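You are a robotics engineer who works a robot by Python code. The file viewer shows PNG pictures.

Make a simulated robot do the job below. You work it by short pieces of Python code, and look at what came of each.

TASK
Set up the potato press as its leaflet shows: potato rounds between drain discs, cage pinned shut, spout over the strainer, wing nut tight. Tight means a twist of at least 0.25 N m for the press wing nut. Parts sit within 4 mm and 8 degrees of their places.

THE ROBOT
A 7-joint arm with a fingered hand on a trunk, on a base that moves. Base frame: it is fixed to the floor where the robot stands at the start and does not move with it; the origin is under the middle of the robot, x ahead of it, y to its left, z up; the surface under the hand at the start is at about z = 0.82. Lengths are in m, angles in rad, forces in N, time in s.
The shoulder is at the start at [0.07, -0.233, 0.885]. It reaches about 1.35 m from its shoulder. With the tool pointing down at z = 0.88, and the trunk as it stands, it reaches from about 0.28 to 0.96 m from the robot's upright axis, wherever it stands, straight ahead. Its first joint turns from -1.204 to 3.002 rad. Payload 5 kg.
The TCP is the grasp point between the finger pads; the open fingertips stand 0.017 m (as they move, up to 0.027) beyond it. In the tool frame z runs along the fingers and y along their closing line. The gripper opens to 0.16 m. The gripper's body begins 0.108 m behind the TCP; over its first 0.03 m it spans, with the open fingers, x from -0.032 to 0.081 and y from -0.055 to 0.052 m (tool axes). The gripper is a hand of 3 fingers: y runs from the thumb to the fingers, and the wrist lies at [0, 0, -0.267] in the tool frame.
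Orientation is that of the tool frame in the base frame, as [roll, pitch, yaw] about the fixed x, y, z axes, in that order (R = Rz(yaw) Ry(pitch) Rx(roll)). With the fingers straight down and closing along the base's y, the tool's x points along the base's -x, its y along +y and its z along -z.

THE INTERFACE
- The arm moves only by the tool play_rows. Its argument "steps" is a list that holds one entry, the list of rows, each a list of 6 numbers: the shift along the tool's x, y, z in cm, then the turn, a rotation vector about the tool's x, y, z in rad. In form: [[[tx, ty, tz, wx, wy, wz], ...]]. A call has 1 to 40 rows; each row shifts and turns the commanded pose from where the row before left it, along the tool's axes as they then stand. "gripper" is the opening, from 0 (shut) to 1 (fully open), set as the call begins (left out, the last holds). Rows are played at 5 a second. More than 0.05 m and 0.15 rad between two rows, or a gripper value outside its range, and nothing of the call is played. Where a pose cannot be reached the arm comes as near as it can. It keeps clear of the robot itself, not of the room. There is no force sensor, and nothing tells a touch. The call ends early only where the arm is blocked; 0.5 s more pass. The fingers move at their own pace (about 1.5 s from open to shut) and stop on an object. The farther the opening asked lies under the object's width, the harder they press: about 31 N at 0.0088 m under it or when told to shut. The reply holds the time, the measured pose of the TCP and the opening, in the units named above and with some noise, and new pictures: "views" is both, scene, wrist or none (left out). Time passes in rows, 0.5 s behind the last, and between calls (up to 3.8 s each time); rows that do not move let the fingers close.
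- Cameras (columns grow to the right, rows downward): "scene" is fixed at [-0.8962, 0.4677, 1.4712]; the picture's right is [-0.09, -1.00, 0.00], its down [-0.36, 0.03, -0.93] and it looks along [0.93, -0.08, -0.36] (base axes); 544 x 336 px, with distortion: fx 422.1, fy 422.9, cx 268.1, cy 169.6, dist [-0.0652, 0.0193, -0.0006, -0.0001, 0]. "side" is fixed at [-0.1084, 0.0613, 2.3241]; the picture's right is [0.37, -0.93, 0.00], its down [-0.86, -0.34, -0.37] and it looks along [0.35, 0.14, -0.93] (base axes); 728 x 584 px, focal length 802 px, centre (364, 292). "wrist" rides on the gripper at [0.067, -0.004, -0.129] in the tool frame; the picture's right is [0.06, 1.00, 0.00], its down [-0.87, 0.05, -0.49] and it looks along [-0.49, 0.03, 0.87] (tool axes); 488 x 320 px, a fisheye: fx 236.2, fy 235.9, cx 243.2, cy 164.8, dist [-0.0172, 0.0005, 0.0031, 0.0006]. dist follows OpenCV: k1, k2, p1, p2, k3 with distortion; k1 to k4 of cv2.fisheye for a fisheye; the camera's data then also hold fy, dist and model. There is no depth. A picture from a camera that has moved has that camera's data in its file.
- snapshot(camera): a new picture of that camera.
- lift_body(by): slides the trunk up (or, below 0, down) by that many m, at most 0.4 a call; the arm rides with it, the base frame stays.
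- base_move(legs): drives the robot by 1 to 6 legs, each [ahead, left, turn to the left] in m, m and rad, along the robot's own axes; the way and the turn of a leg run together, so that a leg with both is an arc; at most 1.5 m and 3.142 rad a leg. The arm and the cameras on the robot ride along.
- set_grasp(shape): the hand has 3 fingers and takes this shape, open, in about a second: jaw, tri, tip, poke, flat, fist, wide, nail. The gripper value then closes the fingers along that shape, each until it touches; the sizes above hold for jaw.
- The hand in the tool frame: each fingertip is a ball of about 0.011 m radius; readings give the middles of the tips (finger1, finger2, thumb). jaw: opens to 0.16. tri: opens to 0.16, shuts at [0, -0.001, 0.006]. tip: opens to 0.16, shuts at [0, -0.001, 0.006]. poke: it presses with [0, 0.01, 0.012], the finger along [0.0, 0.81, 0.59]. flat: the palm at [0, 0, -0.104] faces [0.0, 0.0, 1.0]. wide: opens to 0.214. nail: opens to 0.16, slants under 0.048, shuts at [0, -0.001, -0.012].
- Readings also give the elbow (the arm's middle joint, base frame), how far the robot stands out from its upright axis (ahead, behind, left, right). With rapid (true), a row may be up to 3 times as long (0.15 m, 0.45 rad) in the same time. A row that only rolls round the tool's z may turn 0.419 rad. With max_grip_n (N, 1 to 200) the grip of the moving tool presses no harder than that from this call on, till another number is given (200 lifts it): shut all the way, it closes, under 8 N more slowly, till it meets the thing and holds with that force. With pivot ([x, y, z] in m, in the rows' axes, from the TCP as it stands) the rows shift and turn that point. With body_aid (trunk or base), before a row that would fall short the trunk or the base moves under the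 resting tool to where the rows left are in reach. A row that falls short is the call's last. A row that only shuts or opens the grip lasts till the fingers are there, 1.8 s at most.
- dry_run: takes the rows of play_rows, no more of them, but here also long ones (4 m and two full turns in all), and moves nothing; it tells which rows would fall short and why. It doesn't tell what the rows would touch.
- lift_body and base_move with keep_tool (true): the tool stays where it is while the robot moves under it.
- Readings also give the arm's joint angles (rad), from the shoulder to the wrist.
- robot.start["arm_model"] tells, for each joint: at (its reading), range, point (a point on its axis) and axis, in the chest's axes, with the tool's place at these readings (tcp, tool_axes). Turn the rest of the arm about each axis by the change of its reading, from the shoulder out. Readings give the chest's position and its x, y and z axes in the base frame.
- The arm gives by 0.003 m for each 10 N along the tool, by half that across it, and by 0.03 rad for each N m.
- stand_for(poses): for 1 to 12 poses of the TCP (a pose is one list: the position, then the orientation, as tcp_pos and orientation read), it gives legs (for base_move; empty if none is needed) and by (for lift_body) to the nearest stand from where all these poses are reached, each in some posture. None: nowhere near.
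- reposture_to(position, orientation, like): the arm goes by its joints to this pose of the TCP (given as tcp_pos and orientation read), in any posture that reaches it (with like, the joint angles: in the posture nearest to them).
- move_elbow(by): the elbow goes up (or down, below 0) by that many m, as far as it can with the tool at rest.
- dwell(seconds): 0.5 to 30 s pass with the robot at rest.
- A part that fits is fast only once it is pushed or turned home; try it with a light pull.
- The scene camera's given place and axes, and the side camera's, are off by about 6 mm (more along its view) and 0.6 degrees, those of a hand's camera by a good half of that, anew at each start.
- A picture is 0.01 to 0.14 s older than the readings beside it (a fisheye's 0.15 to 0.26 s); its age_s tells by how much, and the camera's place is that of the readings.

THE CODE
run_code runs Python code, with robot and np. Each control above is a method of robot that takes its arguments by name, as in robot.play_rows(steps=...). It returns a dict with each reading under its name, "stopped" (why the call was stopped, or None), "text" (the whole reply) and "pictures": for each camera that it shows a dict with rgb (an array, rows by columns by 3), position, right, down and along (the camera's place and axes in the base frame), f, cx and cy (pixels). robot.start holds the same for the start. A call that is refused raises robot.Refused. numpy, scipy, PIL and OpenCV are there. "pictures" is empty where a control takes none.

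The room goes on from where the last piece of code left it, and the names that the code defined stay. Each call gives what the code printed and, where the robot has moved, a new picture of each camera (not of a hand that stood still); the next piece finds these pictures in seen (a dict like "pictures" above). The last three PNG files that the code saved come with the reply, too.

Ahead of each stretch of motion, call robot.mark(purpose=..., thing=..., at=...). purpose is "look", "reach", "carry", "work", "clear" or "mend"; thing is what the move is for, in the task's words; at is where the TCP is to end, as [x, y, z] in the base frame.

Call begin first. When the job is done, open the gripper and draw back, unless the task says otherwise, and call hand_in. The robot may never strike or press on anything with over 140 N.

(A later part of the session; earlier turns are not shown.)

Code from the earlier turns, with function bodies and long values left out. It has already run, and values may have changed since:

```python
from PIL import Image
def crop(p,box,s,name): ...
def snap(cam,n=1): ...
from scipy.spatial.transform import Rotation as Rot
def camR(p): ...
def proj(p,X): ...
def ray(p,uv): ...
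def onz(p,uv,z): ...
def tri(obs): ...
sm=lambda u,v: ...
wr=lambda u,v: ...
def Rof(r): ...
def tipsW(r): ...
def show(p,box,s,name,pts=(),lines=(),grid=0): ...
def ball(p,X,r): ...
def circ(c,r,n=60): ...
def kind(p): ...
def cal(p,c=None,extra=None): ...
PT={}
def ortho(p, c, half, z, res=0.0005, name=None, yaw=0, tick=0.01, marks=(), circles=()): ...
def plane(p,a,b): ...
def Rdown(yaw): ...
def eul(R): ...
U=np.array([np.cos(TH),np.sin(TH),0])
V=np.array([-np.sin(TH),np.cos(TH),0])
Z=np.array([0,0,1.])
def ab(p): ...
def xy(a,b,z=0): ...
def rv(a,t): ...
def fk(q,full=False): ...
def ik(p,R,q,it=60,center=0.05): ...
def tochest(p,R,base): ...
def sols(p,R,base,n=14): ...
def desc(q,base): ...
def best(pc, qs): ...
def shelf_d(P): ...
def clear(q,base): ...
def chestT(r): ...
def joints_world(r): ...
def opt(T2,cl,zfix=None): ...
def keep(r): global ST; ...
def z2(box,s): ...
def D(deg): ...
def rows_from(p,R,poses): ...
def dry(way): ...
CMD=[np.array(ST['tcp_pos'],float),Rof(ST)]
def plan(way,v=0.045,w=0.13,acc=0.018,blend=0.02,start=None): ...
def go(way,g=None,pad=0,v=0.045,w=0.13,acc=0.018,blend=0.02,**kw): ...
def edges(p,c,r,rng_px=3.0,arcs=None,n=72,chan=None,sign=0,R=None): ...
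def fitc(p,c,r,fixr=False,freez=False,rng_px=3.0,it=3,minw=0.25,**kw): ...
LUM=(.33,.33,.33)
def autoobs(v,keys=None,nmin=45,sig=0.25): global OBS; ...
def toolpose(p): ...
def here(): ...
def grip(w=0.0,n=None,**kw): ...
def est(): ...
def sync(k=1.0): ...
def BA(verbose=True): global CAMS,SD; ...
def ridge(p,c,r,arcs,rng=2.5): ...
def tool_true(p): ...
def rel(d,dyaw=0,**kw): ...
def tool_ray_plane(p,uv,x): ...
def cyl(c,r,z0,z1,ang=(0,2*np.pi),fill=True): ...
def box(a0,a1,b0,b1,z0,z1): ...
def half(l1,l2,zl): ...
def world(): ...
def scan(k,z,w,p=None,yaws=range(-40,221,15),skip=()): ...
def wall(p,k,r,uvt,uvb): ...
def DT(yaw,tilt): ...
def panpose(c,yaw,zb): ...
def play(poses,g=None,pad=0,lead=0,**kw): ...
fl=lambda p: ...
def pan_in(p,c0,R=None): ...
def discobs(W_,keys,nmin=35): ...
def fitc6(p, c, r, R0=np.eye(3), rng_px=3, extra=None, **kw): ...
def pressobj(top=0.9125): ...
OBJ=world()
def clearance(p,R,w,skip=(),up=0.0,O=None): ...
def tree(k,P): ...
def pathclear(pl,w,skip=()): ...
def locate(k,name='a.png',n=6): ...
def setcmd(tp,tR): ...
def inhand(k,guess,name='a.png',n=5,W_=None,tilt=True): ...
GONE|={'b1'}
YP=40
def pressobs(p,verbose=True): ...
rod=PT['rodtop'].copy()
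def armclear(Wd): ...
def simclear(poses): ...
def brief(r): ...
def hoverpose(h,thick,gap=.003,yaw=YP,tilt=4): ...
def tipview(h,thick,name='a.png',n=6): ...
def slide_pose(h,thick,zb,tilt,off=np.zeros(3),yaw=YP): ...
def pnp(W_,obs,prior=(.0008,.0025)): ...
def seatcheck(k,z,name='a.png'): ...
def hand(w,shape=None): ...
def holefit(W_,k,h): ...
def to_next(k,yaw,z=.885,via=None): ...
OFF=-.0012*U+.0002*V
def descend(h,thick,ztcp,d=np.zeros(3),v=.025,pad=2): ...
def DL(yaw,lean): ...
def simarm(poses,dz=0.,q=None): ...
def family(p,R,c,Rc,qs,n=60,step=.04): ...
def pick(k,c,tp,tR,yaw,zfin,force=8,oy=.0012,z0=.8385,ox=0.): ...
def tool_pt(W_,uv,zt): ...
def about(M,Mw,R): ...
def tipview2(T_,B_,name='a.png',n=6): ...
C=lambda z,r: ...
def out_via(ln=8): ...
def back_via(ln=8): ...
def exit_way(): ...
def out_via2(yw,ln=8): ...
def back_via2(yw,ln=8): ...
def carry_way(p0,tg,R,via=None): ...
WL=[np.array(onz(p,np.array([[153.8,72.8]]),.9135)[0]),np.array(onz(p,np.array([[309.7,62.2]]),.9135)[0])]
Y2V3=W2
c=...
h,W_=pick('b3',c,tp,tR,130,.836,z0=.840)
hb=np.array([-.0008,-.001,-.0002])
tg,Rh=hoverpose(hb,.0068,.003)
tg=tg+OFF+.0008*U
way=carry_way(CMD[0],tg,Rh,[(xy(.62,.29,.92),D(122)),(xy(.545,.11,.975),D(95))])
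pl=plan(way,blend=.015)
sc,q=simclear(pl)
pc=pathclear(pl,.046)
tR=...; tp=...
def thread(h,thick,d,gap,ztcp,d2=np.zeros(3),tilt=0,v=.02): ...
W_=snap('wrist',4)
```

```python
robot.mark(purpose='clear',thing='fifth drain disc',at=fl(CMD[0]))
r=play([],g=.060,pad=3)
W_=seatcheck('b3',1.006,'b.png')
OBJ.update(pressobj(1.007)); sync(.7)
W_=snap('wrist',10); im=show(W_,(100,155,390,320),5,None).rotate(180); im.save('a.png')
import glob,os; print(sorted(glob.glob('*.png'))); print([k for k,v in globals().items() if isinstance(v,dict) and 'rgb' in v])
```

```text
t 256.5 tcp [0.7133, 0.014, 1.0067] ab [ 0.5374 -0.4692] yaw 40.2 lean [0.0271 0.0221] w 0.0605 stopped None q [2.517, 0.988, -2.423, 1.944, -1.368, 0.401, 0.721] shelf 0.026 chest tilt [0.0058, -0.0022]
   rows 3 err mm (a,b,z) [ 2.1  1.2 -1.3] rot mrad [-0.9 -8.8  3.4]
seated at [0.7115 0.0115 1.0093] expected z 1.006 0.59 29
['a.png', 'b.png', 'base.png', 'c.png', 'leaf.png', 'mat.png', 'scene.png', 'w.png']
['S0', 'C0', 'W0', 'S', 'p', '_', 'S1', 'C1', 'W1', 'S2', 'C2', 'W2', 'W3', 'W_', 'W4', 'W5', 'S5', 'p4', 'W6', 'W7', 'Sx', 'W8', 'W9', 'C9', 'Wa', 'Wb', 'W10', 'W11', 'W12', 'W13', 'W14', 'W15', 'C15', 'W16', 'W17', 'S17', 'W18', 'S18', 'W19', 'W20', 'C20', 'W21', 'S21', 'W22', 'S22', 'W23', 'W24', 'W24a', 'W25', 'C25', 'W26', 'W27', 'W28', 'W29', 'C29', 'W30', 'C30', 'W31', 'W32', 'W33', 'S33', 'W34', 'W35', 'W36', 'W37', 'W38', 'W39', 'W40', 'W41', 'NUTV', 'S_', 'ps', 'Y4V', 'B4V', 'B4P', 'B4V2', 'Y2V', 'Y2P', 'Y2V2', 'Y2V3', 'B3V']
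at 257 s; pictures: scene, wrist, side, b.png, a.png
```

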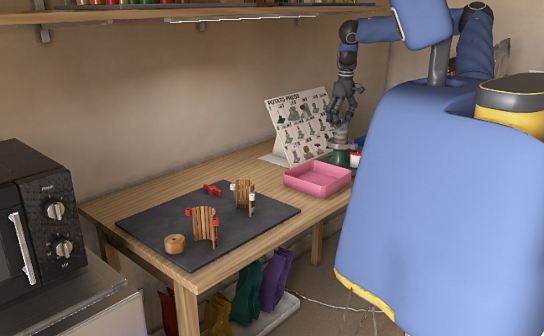

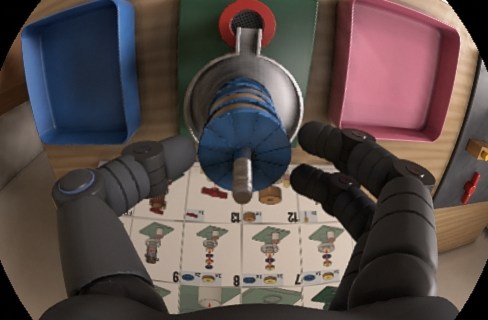

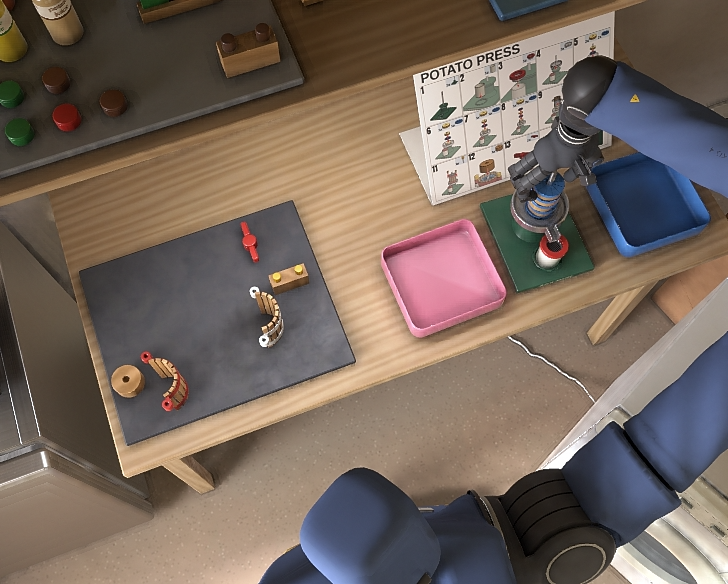

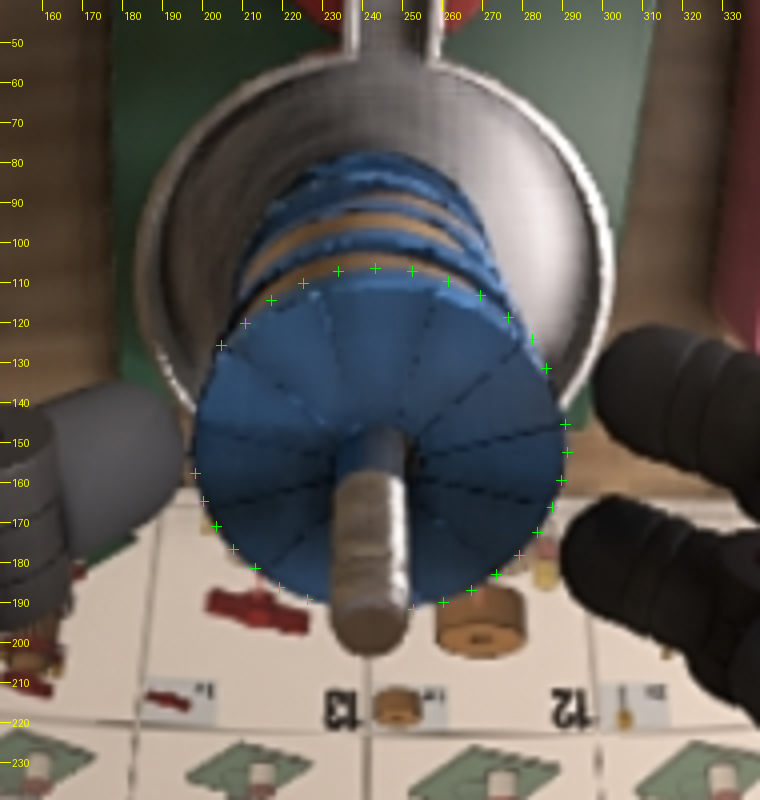

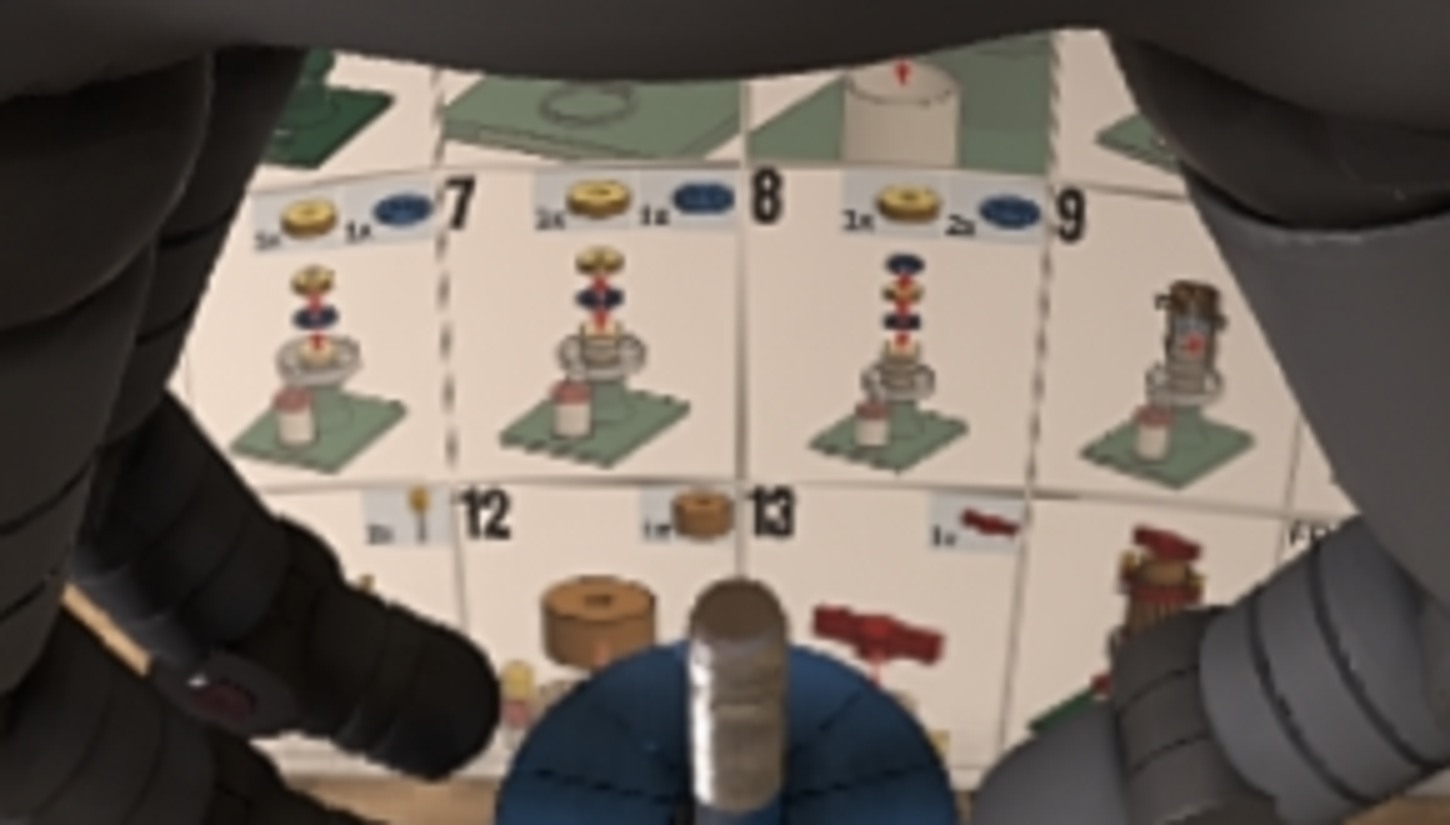

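```python
WC=(WL[0]+WL[1])/2; d=WL[1]-WL[0]; yw_w=np.degrees(np.arctan2(-d[0],d[1]))%360; print(WC,ab(WC),yw_w)
# side views of the half for lug height
a=show(Y2V3,(90,40,170,130),8,None,grid=10); b=show(Y2V3,(290,40,370,130),8,None,grid=10)
im=Image.new('RGB',(1280,720)); im.paste(a,(0,0)); im.paste(b,(640,0)); im.save('a.png')
S_=snap('scene',12); ps=cal(S_)
L=[proj(ps,circ(np.r_[l[:2],z],.009)) for l in WL for z in (.9135,.8965)]
L2=[proj(ps,circ(np.r_[PT[k][:2],z],.009)) for k in ('rl1','rl2') for z in (.931,.914)]
a=show(S_,(175,170,265,260),8,None,lines=L+L2,grid=10); b=show(S_,(175,170,265,260),8,None,grid=10)
im=Image.new('RGB',(1440,720)); im.paste(a,(0,0)); im.paste(b,(720,0)); im.save('b.png')
YW=219.5
def hp(da,z,tilt,db=0.,yaw=YW): return np.r_[rod[:2],z]+da*U+db*V, DL(yaw,tilt)
way=[(np.r_[WC[:2],.911],D(yw_w)),(np.r_[WC[:2],1.0],D(yw_w+5)),(xy(.55,-.15,1.03),DL(190,8)),hp(.045,1.045,12,.13),hp(.045,1.045,12,.0),hp(.012,1.018,4),hp(.002,1.0,1),hp(0,.9925,0)]
pl=plan(way,blend=.008); o=simarm(pl); print([(round(x[0],3),x[1][[2,4,6]].round(2).tolist(),round(x[3],4)) for x in o[-22:]])
```

```text
[0.3015 0.4317 0.9135] [0.5134 0.1169] 124.75528552388532
[(np.float64(0.063), [-2.05, -0.99, 0.42], np.float64(0.0)), (np.float64(0.057), [-2.03, -0.97, 0.35], np.float64(0.0)), (np.float64(0.06), [-2.0, -0.99, 0.29], np.float64(0.0)), (np.float64(0.057), [-1.98, -1.0, 0.23], np.float64(0.0)), (np.float64(0.057), [-2.01, -1.0, 0.08], np.float64(0.0)), (np.float64(0.057), [-2.05, -0.99, -0.08], np.float64(0.0)), (np.float64(0.055), [-2.08, -0.99, -0.25], np.float64(0.0)), (np.float64(0.054), [-2.12, -0.98, -0.41], np.float64(0.0)), (np.float64(0.053), [-2.16, -0.98, -0.58], np.float64(0.0)), (np.float64(0.052), [-2.2, -0.98, -0.76], np.float64(0.0)), (np.float64(0.05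), [-2.24, -0.98, -0.94], np.float64(0.0)), (np.float64(0.049), [-2.29, -0.97, -1.13], np.float64(0.0)), (np.float64(0.045), [-2.34, -0.98, -1.33], np.float64(0.0)), (np.float64(0.041), [-2.4, -0.99, -1.53], np.float64(0.0)), (np.float64(0.037), [-2.45, -1.0, -1.73], np.float64(0.0)), (np.float64(0.033), [-2.51, -1.01, -1.94], np.float64(0.0)), (np.float64(0.03), [-2.57, -1.02, -2.11], np.float64(0.0)), (np.float64(0.027), [-2.57, -1.08, -2.21], np.float64(0.0002)), (np.float64(0.024), [-2.57, -1.14, -2.32], np.float64(0.0001)), (np.float64(0.021), [-2.57, -1.21, -2.38], np.float64(0.0001)), (np.float64(0.025), [-2.57, -1.26, -2.4], np.float64(0.0)), (np.float64(0.031), [-2.57, -1.27, -2.4], np.float64(0.0))]
at 257 s; pictures: a.png, b.png
```

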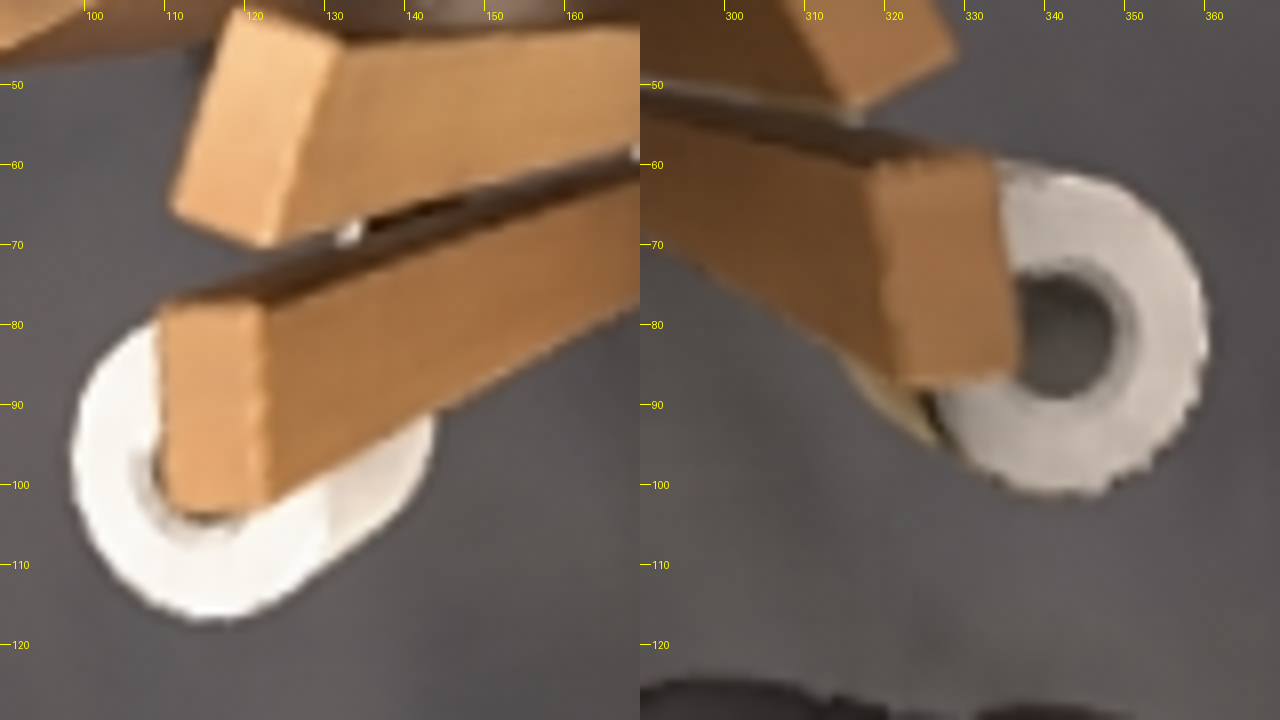

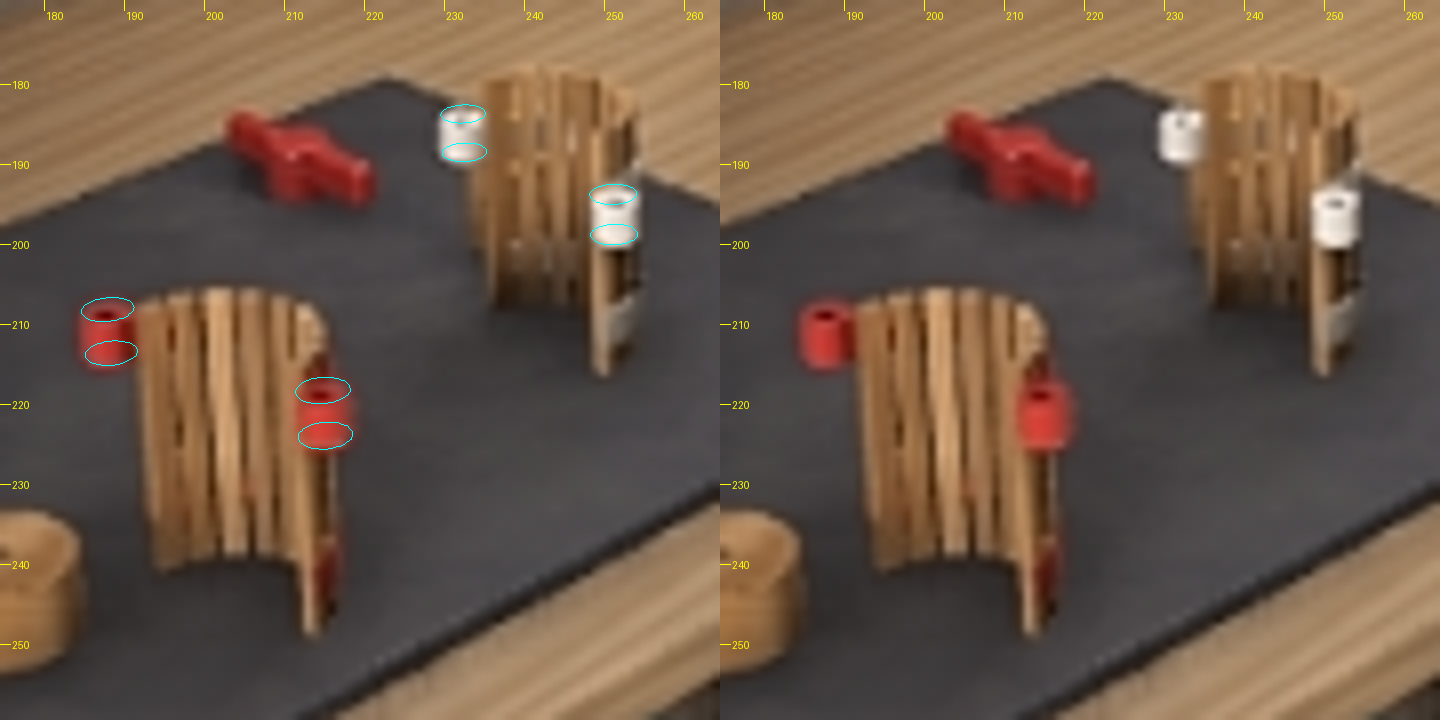

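```python
r=keep(robot.set_grasp(shape='jaw')); brief(r); print(r['fingertips'],r['shape'])
sync(.5)
P=np.r_[WC[:2],.95]
way=[(xy(.475,-.465,1.02),D(YP+2)),(xy(.462,-.33,1.02),D(YP+12)),(xy(.50,.05,.99),D(115)),(P+[0,0,.018]-.004*V,D(yw_w)),(P,D(yw_w))]
pl=plan(way,blend=.015); sc,q=simclear(pl); pc=pathclear(pl,.14); print(len(pl),sc,q); print(pc)
if sc.min()>=.011 and min(c[0] for c in pc)>.014:
    robot.mark(purpose='reach',thing='white cage half',at=fl(np.r_[WC[:2],.911]))
    r=play(pl,g=.14,pad=2,max_grip_n=20)
    W_=snap('wrist',6); p=cal(W_); show(W_,(100,20,400,220),4,'a.png',proj(p,WL),[proj(p,circ(l,.009)) for l in WL],grid=10)
```

```text
t 257.4 tcp [0.7133, 0.014, 1.0067] ab [ 0.5374 -0.4692] yaw 40.2 lean [0.0271 0.0221] w 0.1488 stopped None q [2.517, 0.988, -2.423, 1.944, -1.368, 0.401, 0.721] shelf 0.026 chest tilt [0.0058, -0.0022]
[[0.0144, 0.0867, 0.0069], [-0.0155, 0.0875, 0.0066], [-0.0003, -0.089, 0.0063]] jaw
17 [0.034 0.053 0.069 0.076 0.083 0.085 0.085 0.083 0.082 0.08  0.078 0.076 0.074 0.071 0.066 0.062 0.061] [ 2.2512  0.1329 -2.0175  2.0343 -0.9686  0.4575  0.3377]
[(0.037, 'stack'), (0.0407, 'stack'), (0.0313, 'stack'), (0.0201, 'stack'), (0.025, 'stack'), (0.046, 'stack'), (0.0766, 'stack'), (0.1153, 'stack'), (0.1236, 'pink'), (0.1203, 'pink'), (0.1176, 'pink'), (0.0999, 'white'), (0.0789, 'white'), (0.0637, 'white'), (0.0484, 'white'), (0.0371, 'white'), (0.0268, 'white')]
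t 262.1 tcp [0.302, 0.4323, 0.9495] ab [0.5142 0.1169] yaw 124.37 lean [-0.0027 -0.0006] w 0.1367 stopped None q [2.246, 0.14, -2.019, 2.037, -0.967, 0.45, 0.339] shelf 0.06 chest tilt [0.0044, 0.0011]
   rows 19 err mm (a,b,z) [ 0.8  0.1 -0.5] rot mrad [ 1.3  2.4 -6.8]
at 262 s; pictures: scene, wrist, side, a.png
```

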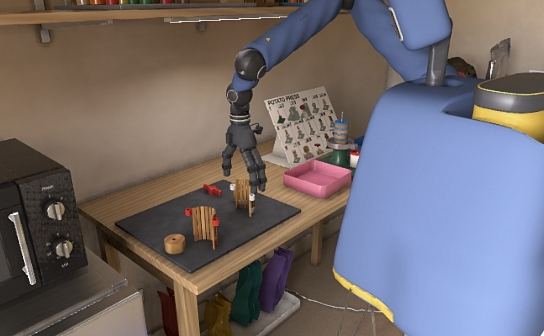

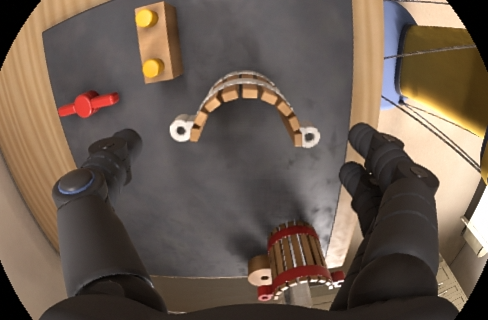

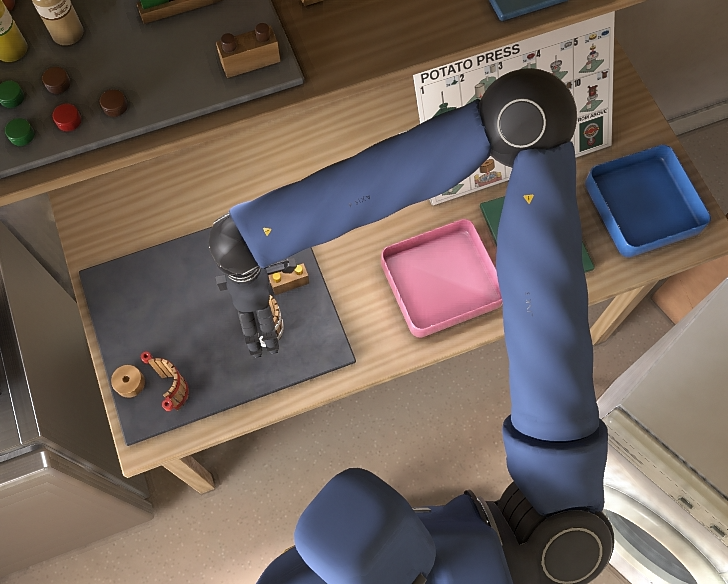

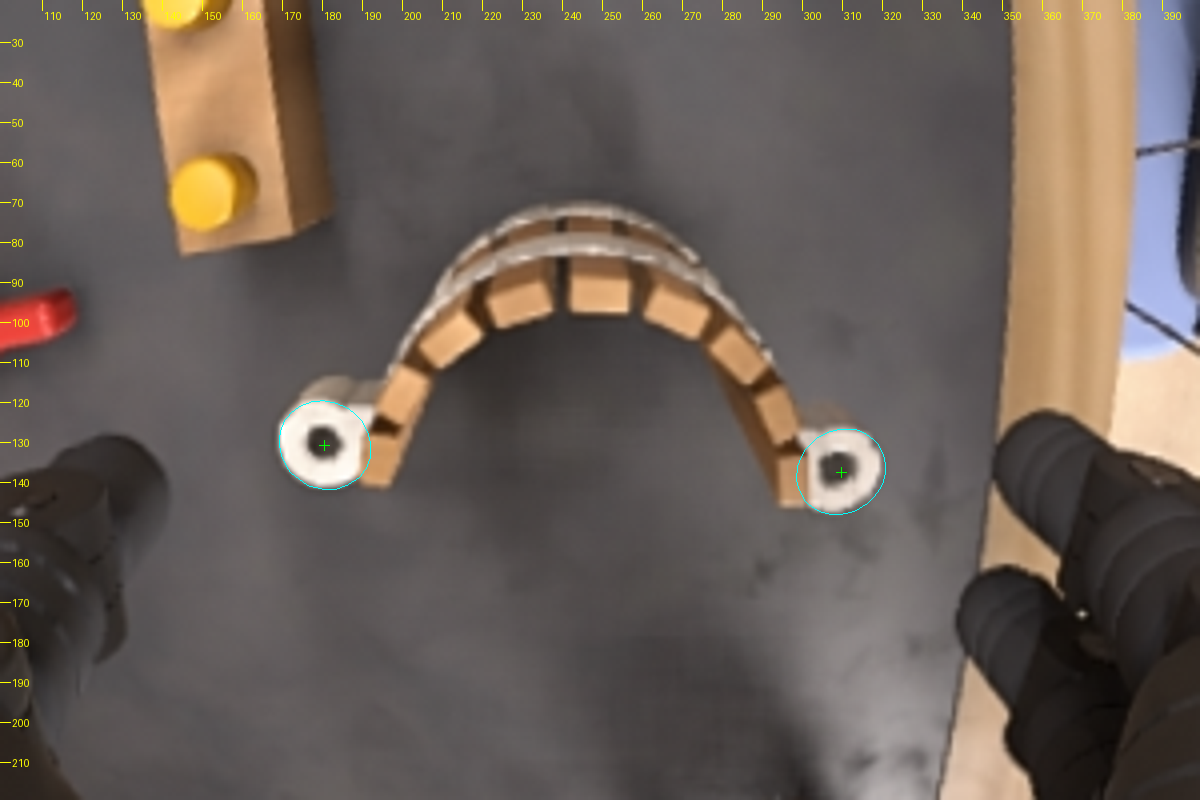

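```python
WHV=W_; WHP=p
def lugfit(p,c,r=.0033,rng=3,chan=LUM):
    c,rr,md,n,E=fitc(p,c,r,chan=chan,sign=1,rng_px=rng,n=32); return c,rr,md,n
L=[lugfit(p,l) for l in WL]; print(L)
tp,tR=toolpose(p); L=[x[0] for x in L]; print([ (1000*tR.T@(l-tp)).round(1) for l in L], np.linalg.norm(L[0]-L[1]))
print('manual',[(1000*tR.T@(onz(p,np.array([uv]),.9135)[0]-tp)).round(1) for uv in ((180.2,129.9),(308.7,136.5))])
print('pin1',onz(p,np.array([[149.7,67.8]]),.889),PT['pin1'])
Lt=[tR.T@(l-tp) for l in L]; mid=(Lt[0]+Lt[1])/2; dy=Lt[1]-Lt[0]; dyaw=np.arctan2(dy[0],dy[1]); print(mid,np.degrees(dyaw))
```

```text
[(array([0.3424, 0.4594, 0.9135]), np.float64(0.003339714912799417), 0.10861703466351755, 32), (array([0.2619, 0.4037, 0.9135]), np.float64(0.0038768084351273107), 0.10818517721476162, 25)]
[array([  0.3, -48.2,  34.7]), array([ 0.7, 49.7, 35.1])] 0.09787128894314126
manual [array([  0.5, -48.4,  34.7]), array([ 1.1, 49.3, 35.1])]
pin1 [[0.394 0.44  0.889]] [0.3946 0.4403 0.8859]
[0.0005 0.0008 0.0349] 0.21918477346493628
at 262 s; pictures: none, as the robot has not moved
```

```python
dtool=np.array([mid[0],mid[1]-.0027,mid[2]+.002])
P=CMD[0]+tR@dtool; R=CMD[1]@rv(Z,-dyaw)
r=go([(P,R)],v=.016,acc=.006,pad=1)
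r=play([],g=0,pad=5,max_grip_n=20); print(r['fingertips'])
W_=snap('wrist',6); p=cal(W_); tp,tR=toolpose(p)
L=[lugfit(p,l,rng=4) for l in WL]; print(L); Lt=[tR.T@(l[0]-tp) for l in L]; print(np.round(np.array(Lt)*1000,1),np.linalg.norm(Lt[0]-Lt[1]))
show(W_,(100,60,400,240),4,'a.png',proj(p,[l[0] for l in L]),grid=10); WG0=W_
```

```text
t 263.4 tcp [0.303, 0.4334, 0.9133] ab [0.5157 0.1171] yaw 124.82 lean [-0.0071 -0.0013] w 0.1367 stopped None q [2.197, 0.127, -2.042, 2.037, -0.958, 0.396, 0.332] shelf 0.056 chest tilt [0.0045, 0.0013]
   rows 6 err mm (a,b,z) [0.5 0.8 0.2] rot mrad [ 3.8  6.2 -2.6]
t 266.1 tcp [0.3029, 0.4333, 0.9137] ab [0.5155 0.1171] yaw 124.82 lean [-0.0035 -0.0012] w 0.0957 stopped None q [2.197, 0.127, -2.04, 2.039, -0.958, 0.394, 0.332] shelf 0.056 chest tilt [0.0044, 0.0012]
   rows 5 err mm (a,b,z) [0.4 0.8 0.6] rot mrad [ 1.5  3.4 -2.6]
[[0.0152, 0.0625, 0.0053], [-0.0147, 0.0467, 0.0058], [-0.0003, -0.0706, 0.0045]]
[(array([0.3445, 0.4624, 0.9135]), np.float64(0.004013928380526365), 0.27417953140799123, 16), (array([0.2663, 0.4026, 0.9135]), np.float64(0.003579633316610181), 0.1112931898622268, 29)]
[[ -0.6 -49.7   1.1]
 [  3.8  48.6   1.6]] 0.09846153534356175
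at 266 s; pictures: scene, wrist, side, a.png
```

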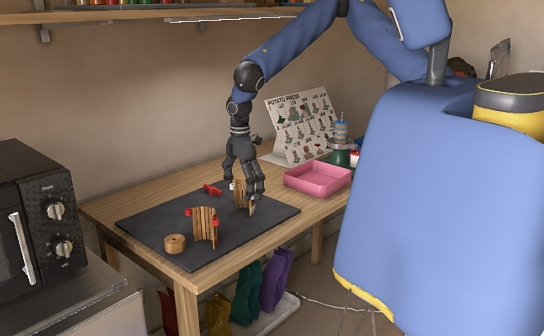

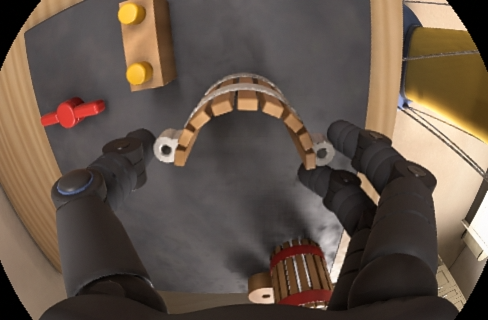

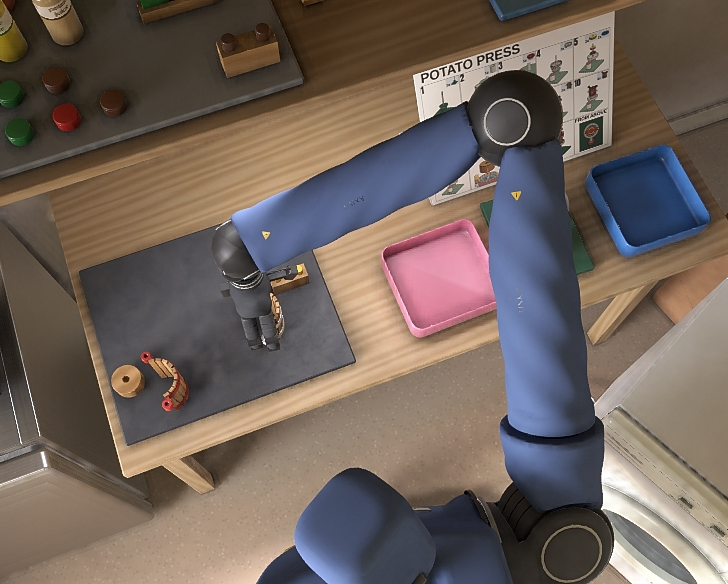

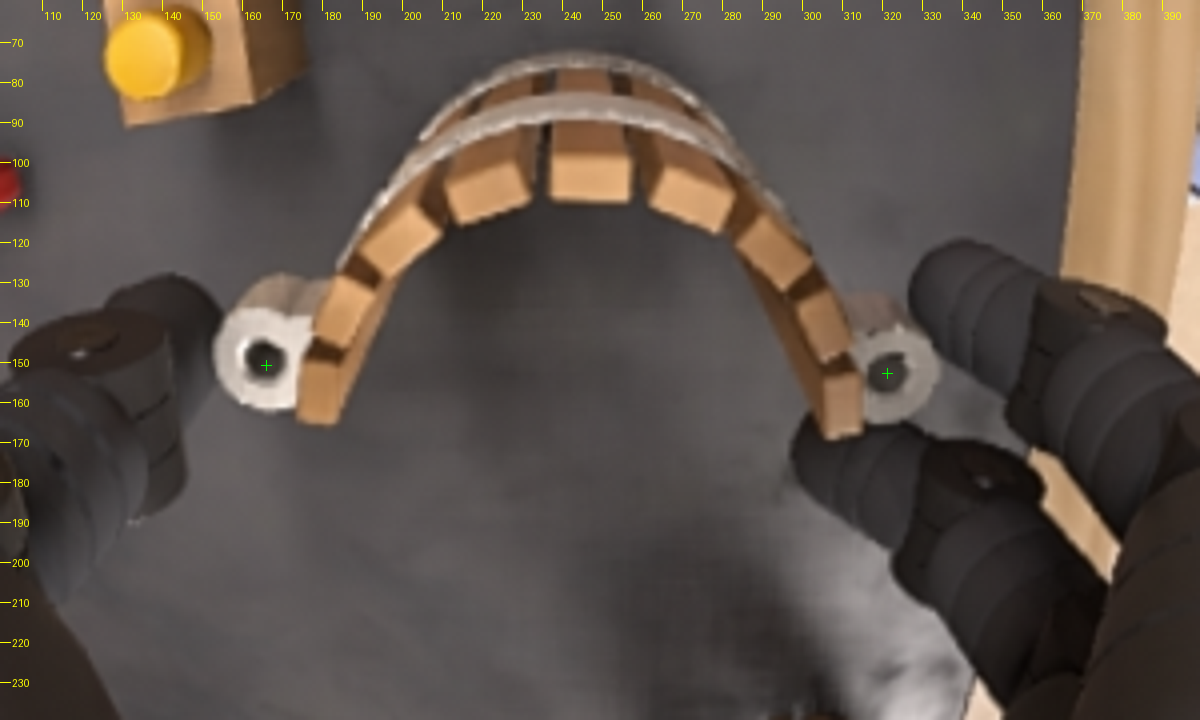

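```python
robot.mark(purpose='carry',thing='white cage half',at=fl(np.r_[rod[:2],.995]))
r=rel([0,0,.035],v=.014,acc=.006,pad=1); print(r['fingertips'])
W_=snap('wrist',6); WG1=W_
a=show(WG0,(140,60,350,190),5,None,grid=10); b=show(WG1,(140,60,350,190),5,None,grid=10)
im=Image.new('RGB',(1050,1300)); im.paste(a,(0,0)); im.paste(b,(0,650)); im.save('a.png')
```

```text
t 267.6 tcp [0.3037, 0.4355, 0.9492] ab [0.5176 0.1182] yaw 124.82 lean [-0.0035 -0.0012] w 0.0841 stopped None q [2.246, 0.14, -2.021, 2.03, -0.967, 0.457, 0.325] shelf 0.057 chest tilt [0.0044, 0.0011]
   rows 5 err mm (a,b,z) [2.5 1.9 1.1] rot mrad [ 1.5  3.4 -2.6]
[[0.0152, 0.0625, 0.0053], [-0.0156, 0.0265, 0.0058], [-0.0005, -0.0706, 0.0042]]
at 268 s; pictures: scene, wrist, side, a.png
```

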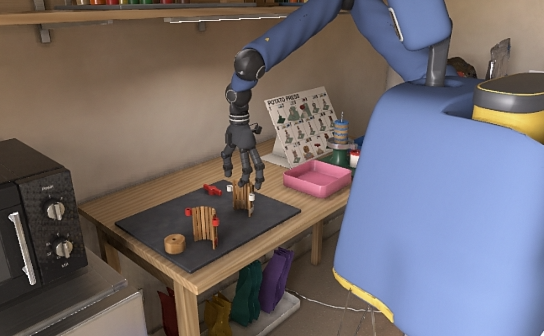

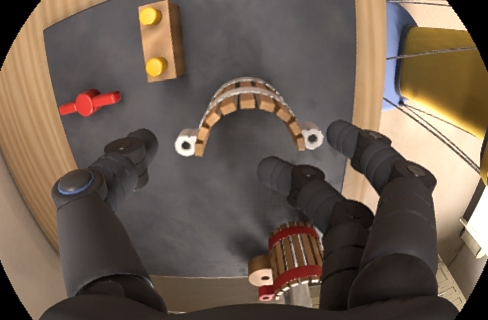

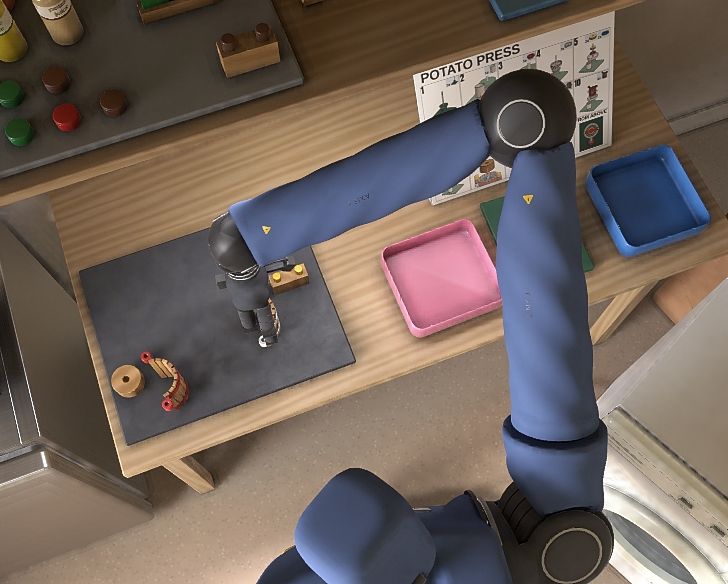

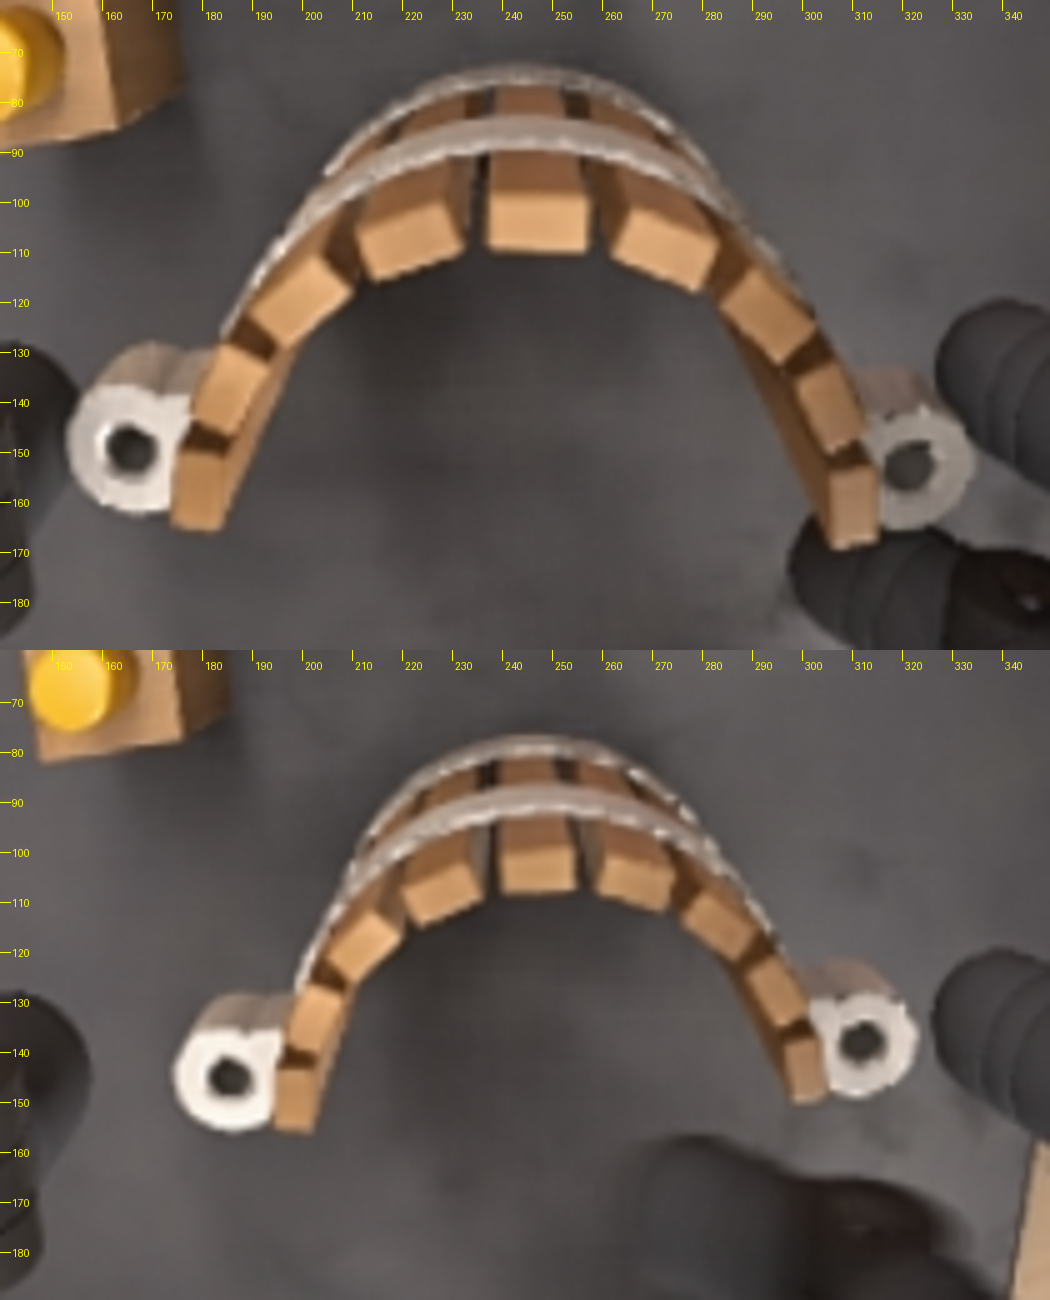

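```python
W_=snap('wrist',6); p=cal(W_); tp,tR=toolpose(p)
g=[onz(p,np.array([uv]),.9135)[0] for uv in ((185.6,144.8),(311.7,137.8))]
L=[lugfit(p,l,rng=4) for l in g]; print(L); Lt=[tR.T@(l[0]-tp) for l in L]; print(np.round(np.array(Lt)*1000,1),np.linalg.norm(Lt[0]-Lt[1]))
rr=robot.snapshot(camera='wrist'); print(rr.get('fingertips'),rr.get('width'))
cc=(L[0][0]+L[1][0])/2
show(W_,(100,50,400,240),4,'a.png',proj(p,[l[0] for l in L]),[proj(p,circ(np.r_[cc[:2],.93],.032)),proj(p,circ(np.r_[cc[:2],.845],.039))],grid=10)
p0=cal(WHV); c0_=(lugfit(p0,WL[0])[0]+lugfit(p0,WL[1])[0])/2
show(WHV,(100,50,400,240),4,'b.png',[],[proj(p0,circ(np.r_[c0_[:2],.93],.032)),proj(p0,circ(np.r_[c0_[:2],.845],.039))],grid=10)
```

```text
[(array([0.3394, 0.4736, 0.9135]), np.float64(0.013710797587541807), 0.20227719199866978, 14), (array([0.2643, 0.4041, 0.9135]), np.float64(0.007020255812482012), 0.37380903972055923, 4)]
[[-12.  -52.   34.1]
 [  2.2  49.3  34.8]] 0.10230680102630005
None None
at 270 s; pictures: a.png, b.png
```

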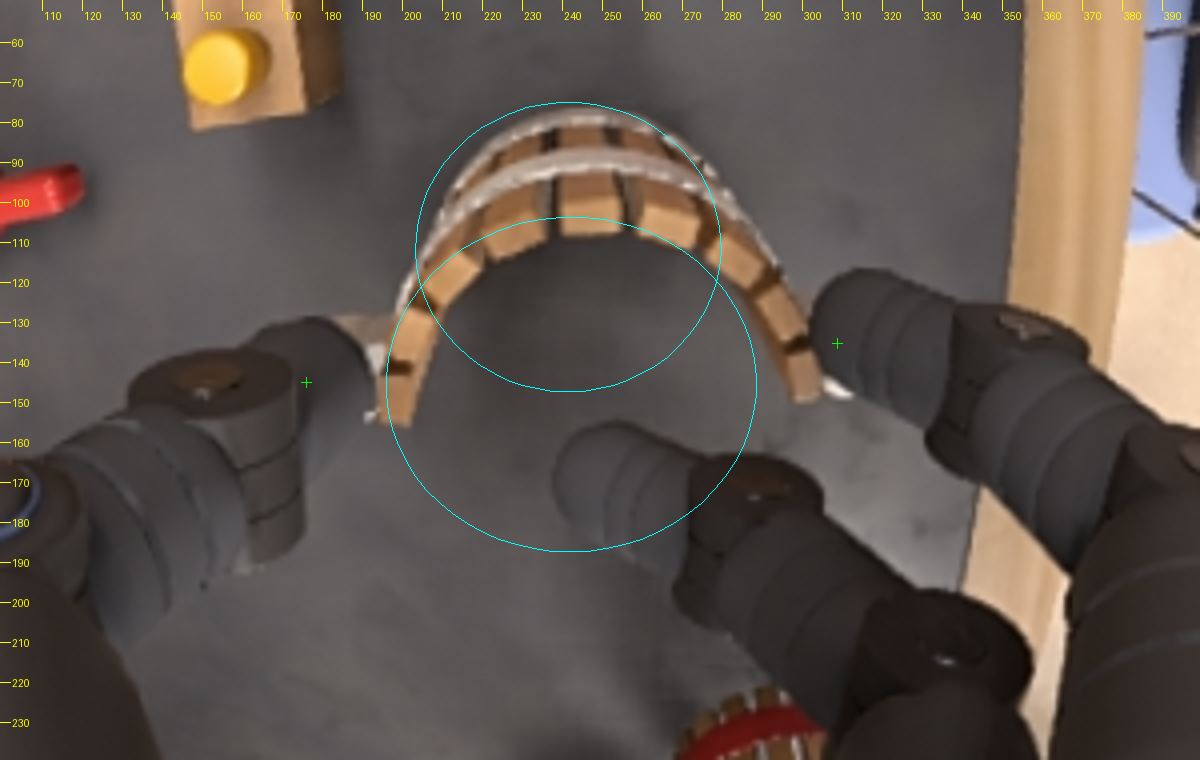

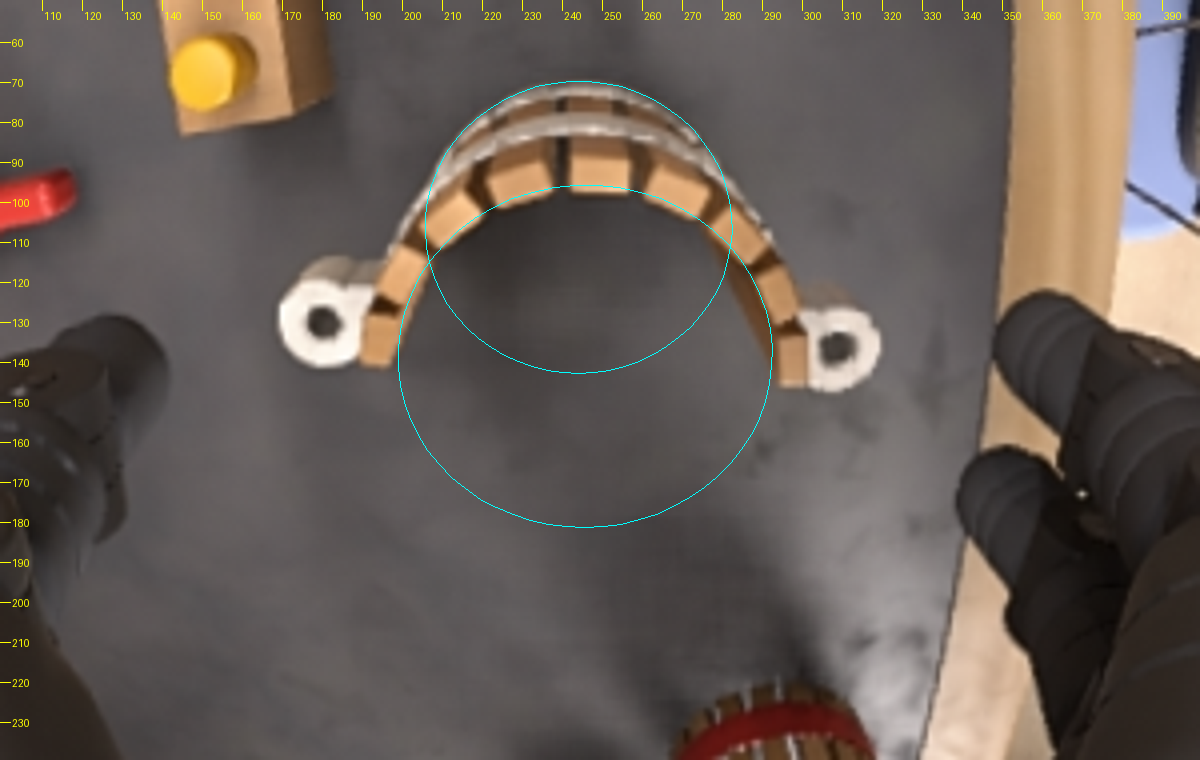

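```python
p=cal(WG1); tp,tR=toolpose(p)
g=[onz(p,np.array([uv]),.9135)[0] for uv in ((185.6,144.8),(311.7,137.8))]
L=[lugfit(p,l,rng=3) for l in g]; print(L); WL=[l[0] for l in L]; Lt=[tR.T@(l-tp) for l in WL]; print(np.round(np.array(Lt)*1000,1),np.linalg.norm(Lt[0]-Lt[1]))
OBJ['white']=half(*WL,.9135)
def lug_grip_pose(Lt,x2=-.011,zt=-.0025,ymid=.0005):
    # wanted: thumb lug at x=0, other lug at x2, mid at ymid, lug top at tool z zt -> tool motion in the present tool frame
    d=Lt[1]-Lt[0]; a_now=np.arctan2(d[0],d[1]); a_w=np.arcsin(x2/np.hypot(d[0],d[1])); dR=rv(Z,-(a_now-a_w))
    mid=(Lt[0]+Lt[1])/2; return mid-dR@np.array([x2/2,ymid,zt]),dR
dp,dR=lug_grip_pose(Lt); print(dp,np.degrees(Rot.from_matrix(dR).as_rotvec()), [(1000*dR.T@(l-dp)).round(1) for l in Lt])
P=CMD[0]+tR@dp; R=CMD[1]@dR
pl=plan([(np.r_[P[:2],CMD[0][2]-.008],R),(P,R)],v=.016,w=.1,acc=.006,blend=.003); print(pathclear(pl,.14))
robot.mark(purpose='mend',thing='white cage half',at=fl(P))
r=play(pl,g=.14,lead=5,pad=1); print(r['fingertips'])
W_=snap('wrist',4); p=cal(W_); tp,tR=toolpose(p); L=[lugfit(p,l,rng=4) for l in WL]; Lt=[tR.T@(l[0]-tp) for l in L]; print(np.round(np.array(Lt)*1000,1),np.linalg.norm(Lt[0]-Lt[1]))
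show(W_,(100,60,400,240),4,'a.png',proj(p,[l[0] for l in L]),grid=10)
```

```text
[(array([0.3334, 0.4692, 0.9135]), np.float64(0.00338608343123054), 0.14863968667949984, 30), (array([0.261 , 0.4042, 0.9135]), np.float64(0.0035473907552071794), 0.2184820547508921, 26)]
[[-11.7 -44.6  34.1]
 [  0.2  51.9  34.8]] 0.09725010912070157
[-0.0005  0.0019  0.037 ] [  0.       0.     -13.5594] [array([  0. , -47.8,  -2.8]), array([-11. ,  48.8,  -2.2])]
[(0.0234, 'white'), (0.0214, 'white'), (0.0195, 'white'), (0.0126, 'white'), (0.0098, 'white'), (0.0087, 'white')]
t 274.3 tcp [0.2979, 0.431, 0.9106] ab [0.5103 0.1187] yaw 138.35 lean [-0.0016 -0.0033] w 0.1409 stopped None q [2.217, 0.112, -2.063, 2.047, -0.929, 0.398, 0.115] shelf 0.061 chest tilt [0.0043, 0.0012]
   rows 12 err mm (a,b,z) [-2.8  1.6 -0.5] rot mrad [-1.4  3.5 -3.3]
[[0.0148, 0.0813, 0.0074], [-0.0154, 0.0801, 0.006], [0.0, -0.0817, 0.005]]
[[ -0.2 -51.3  -1.9]
 [-11.1  45.6  -1.6]] 0.0974970656127511
at 274 s; pictures: scene, wrist, side, a.png
```

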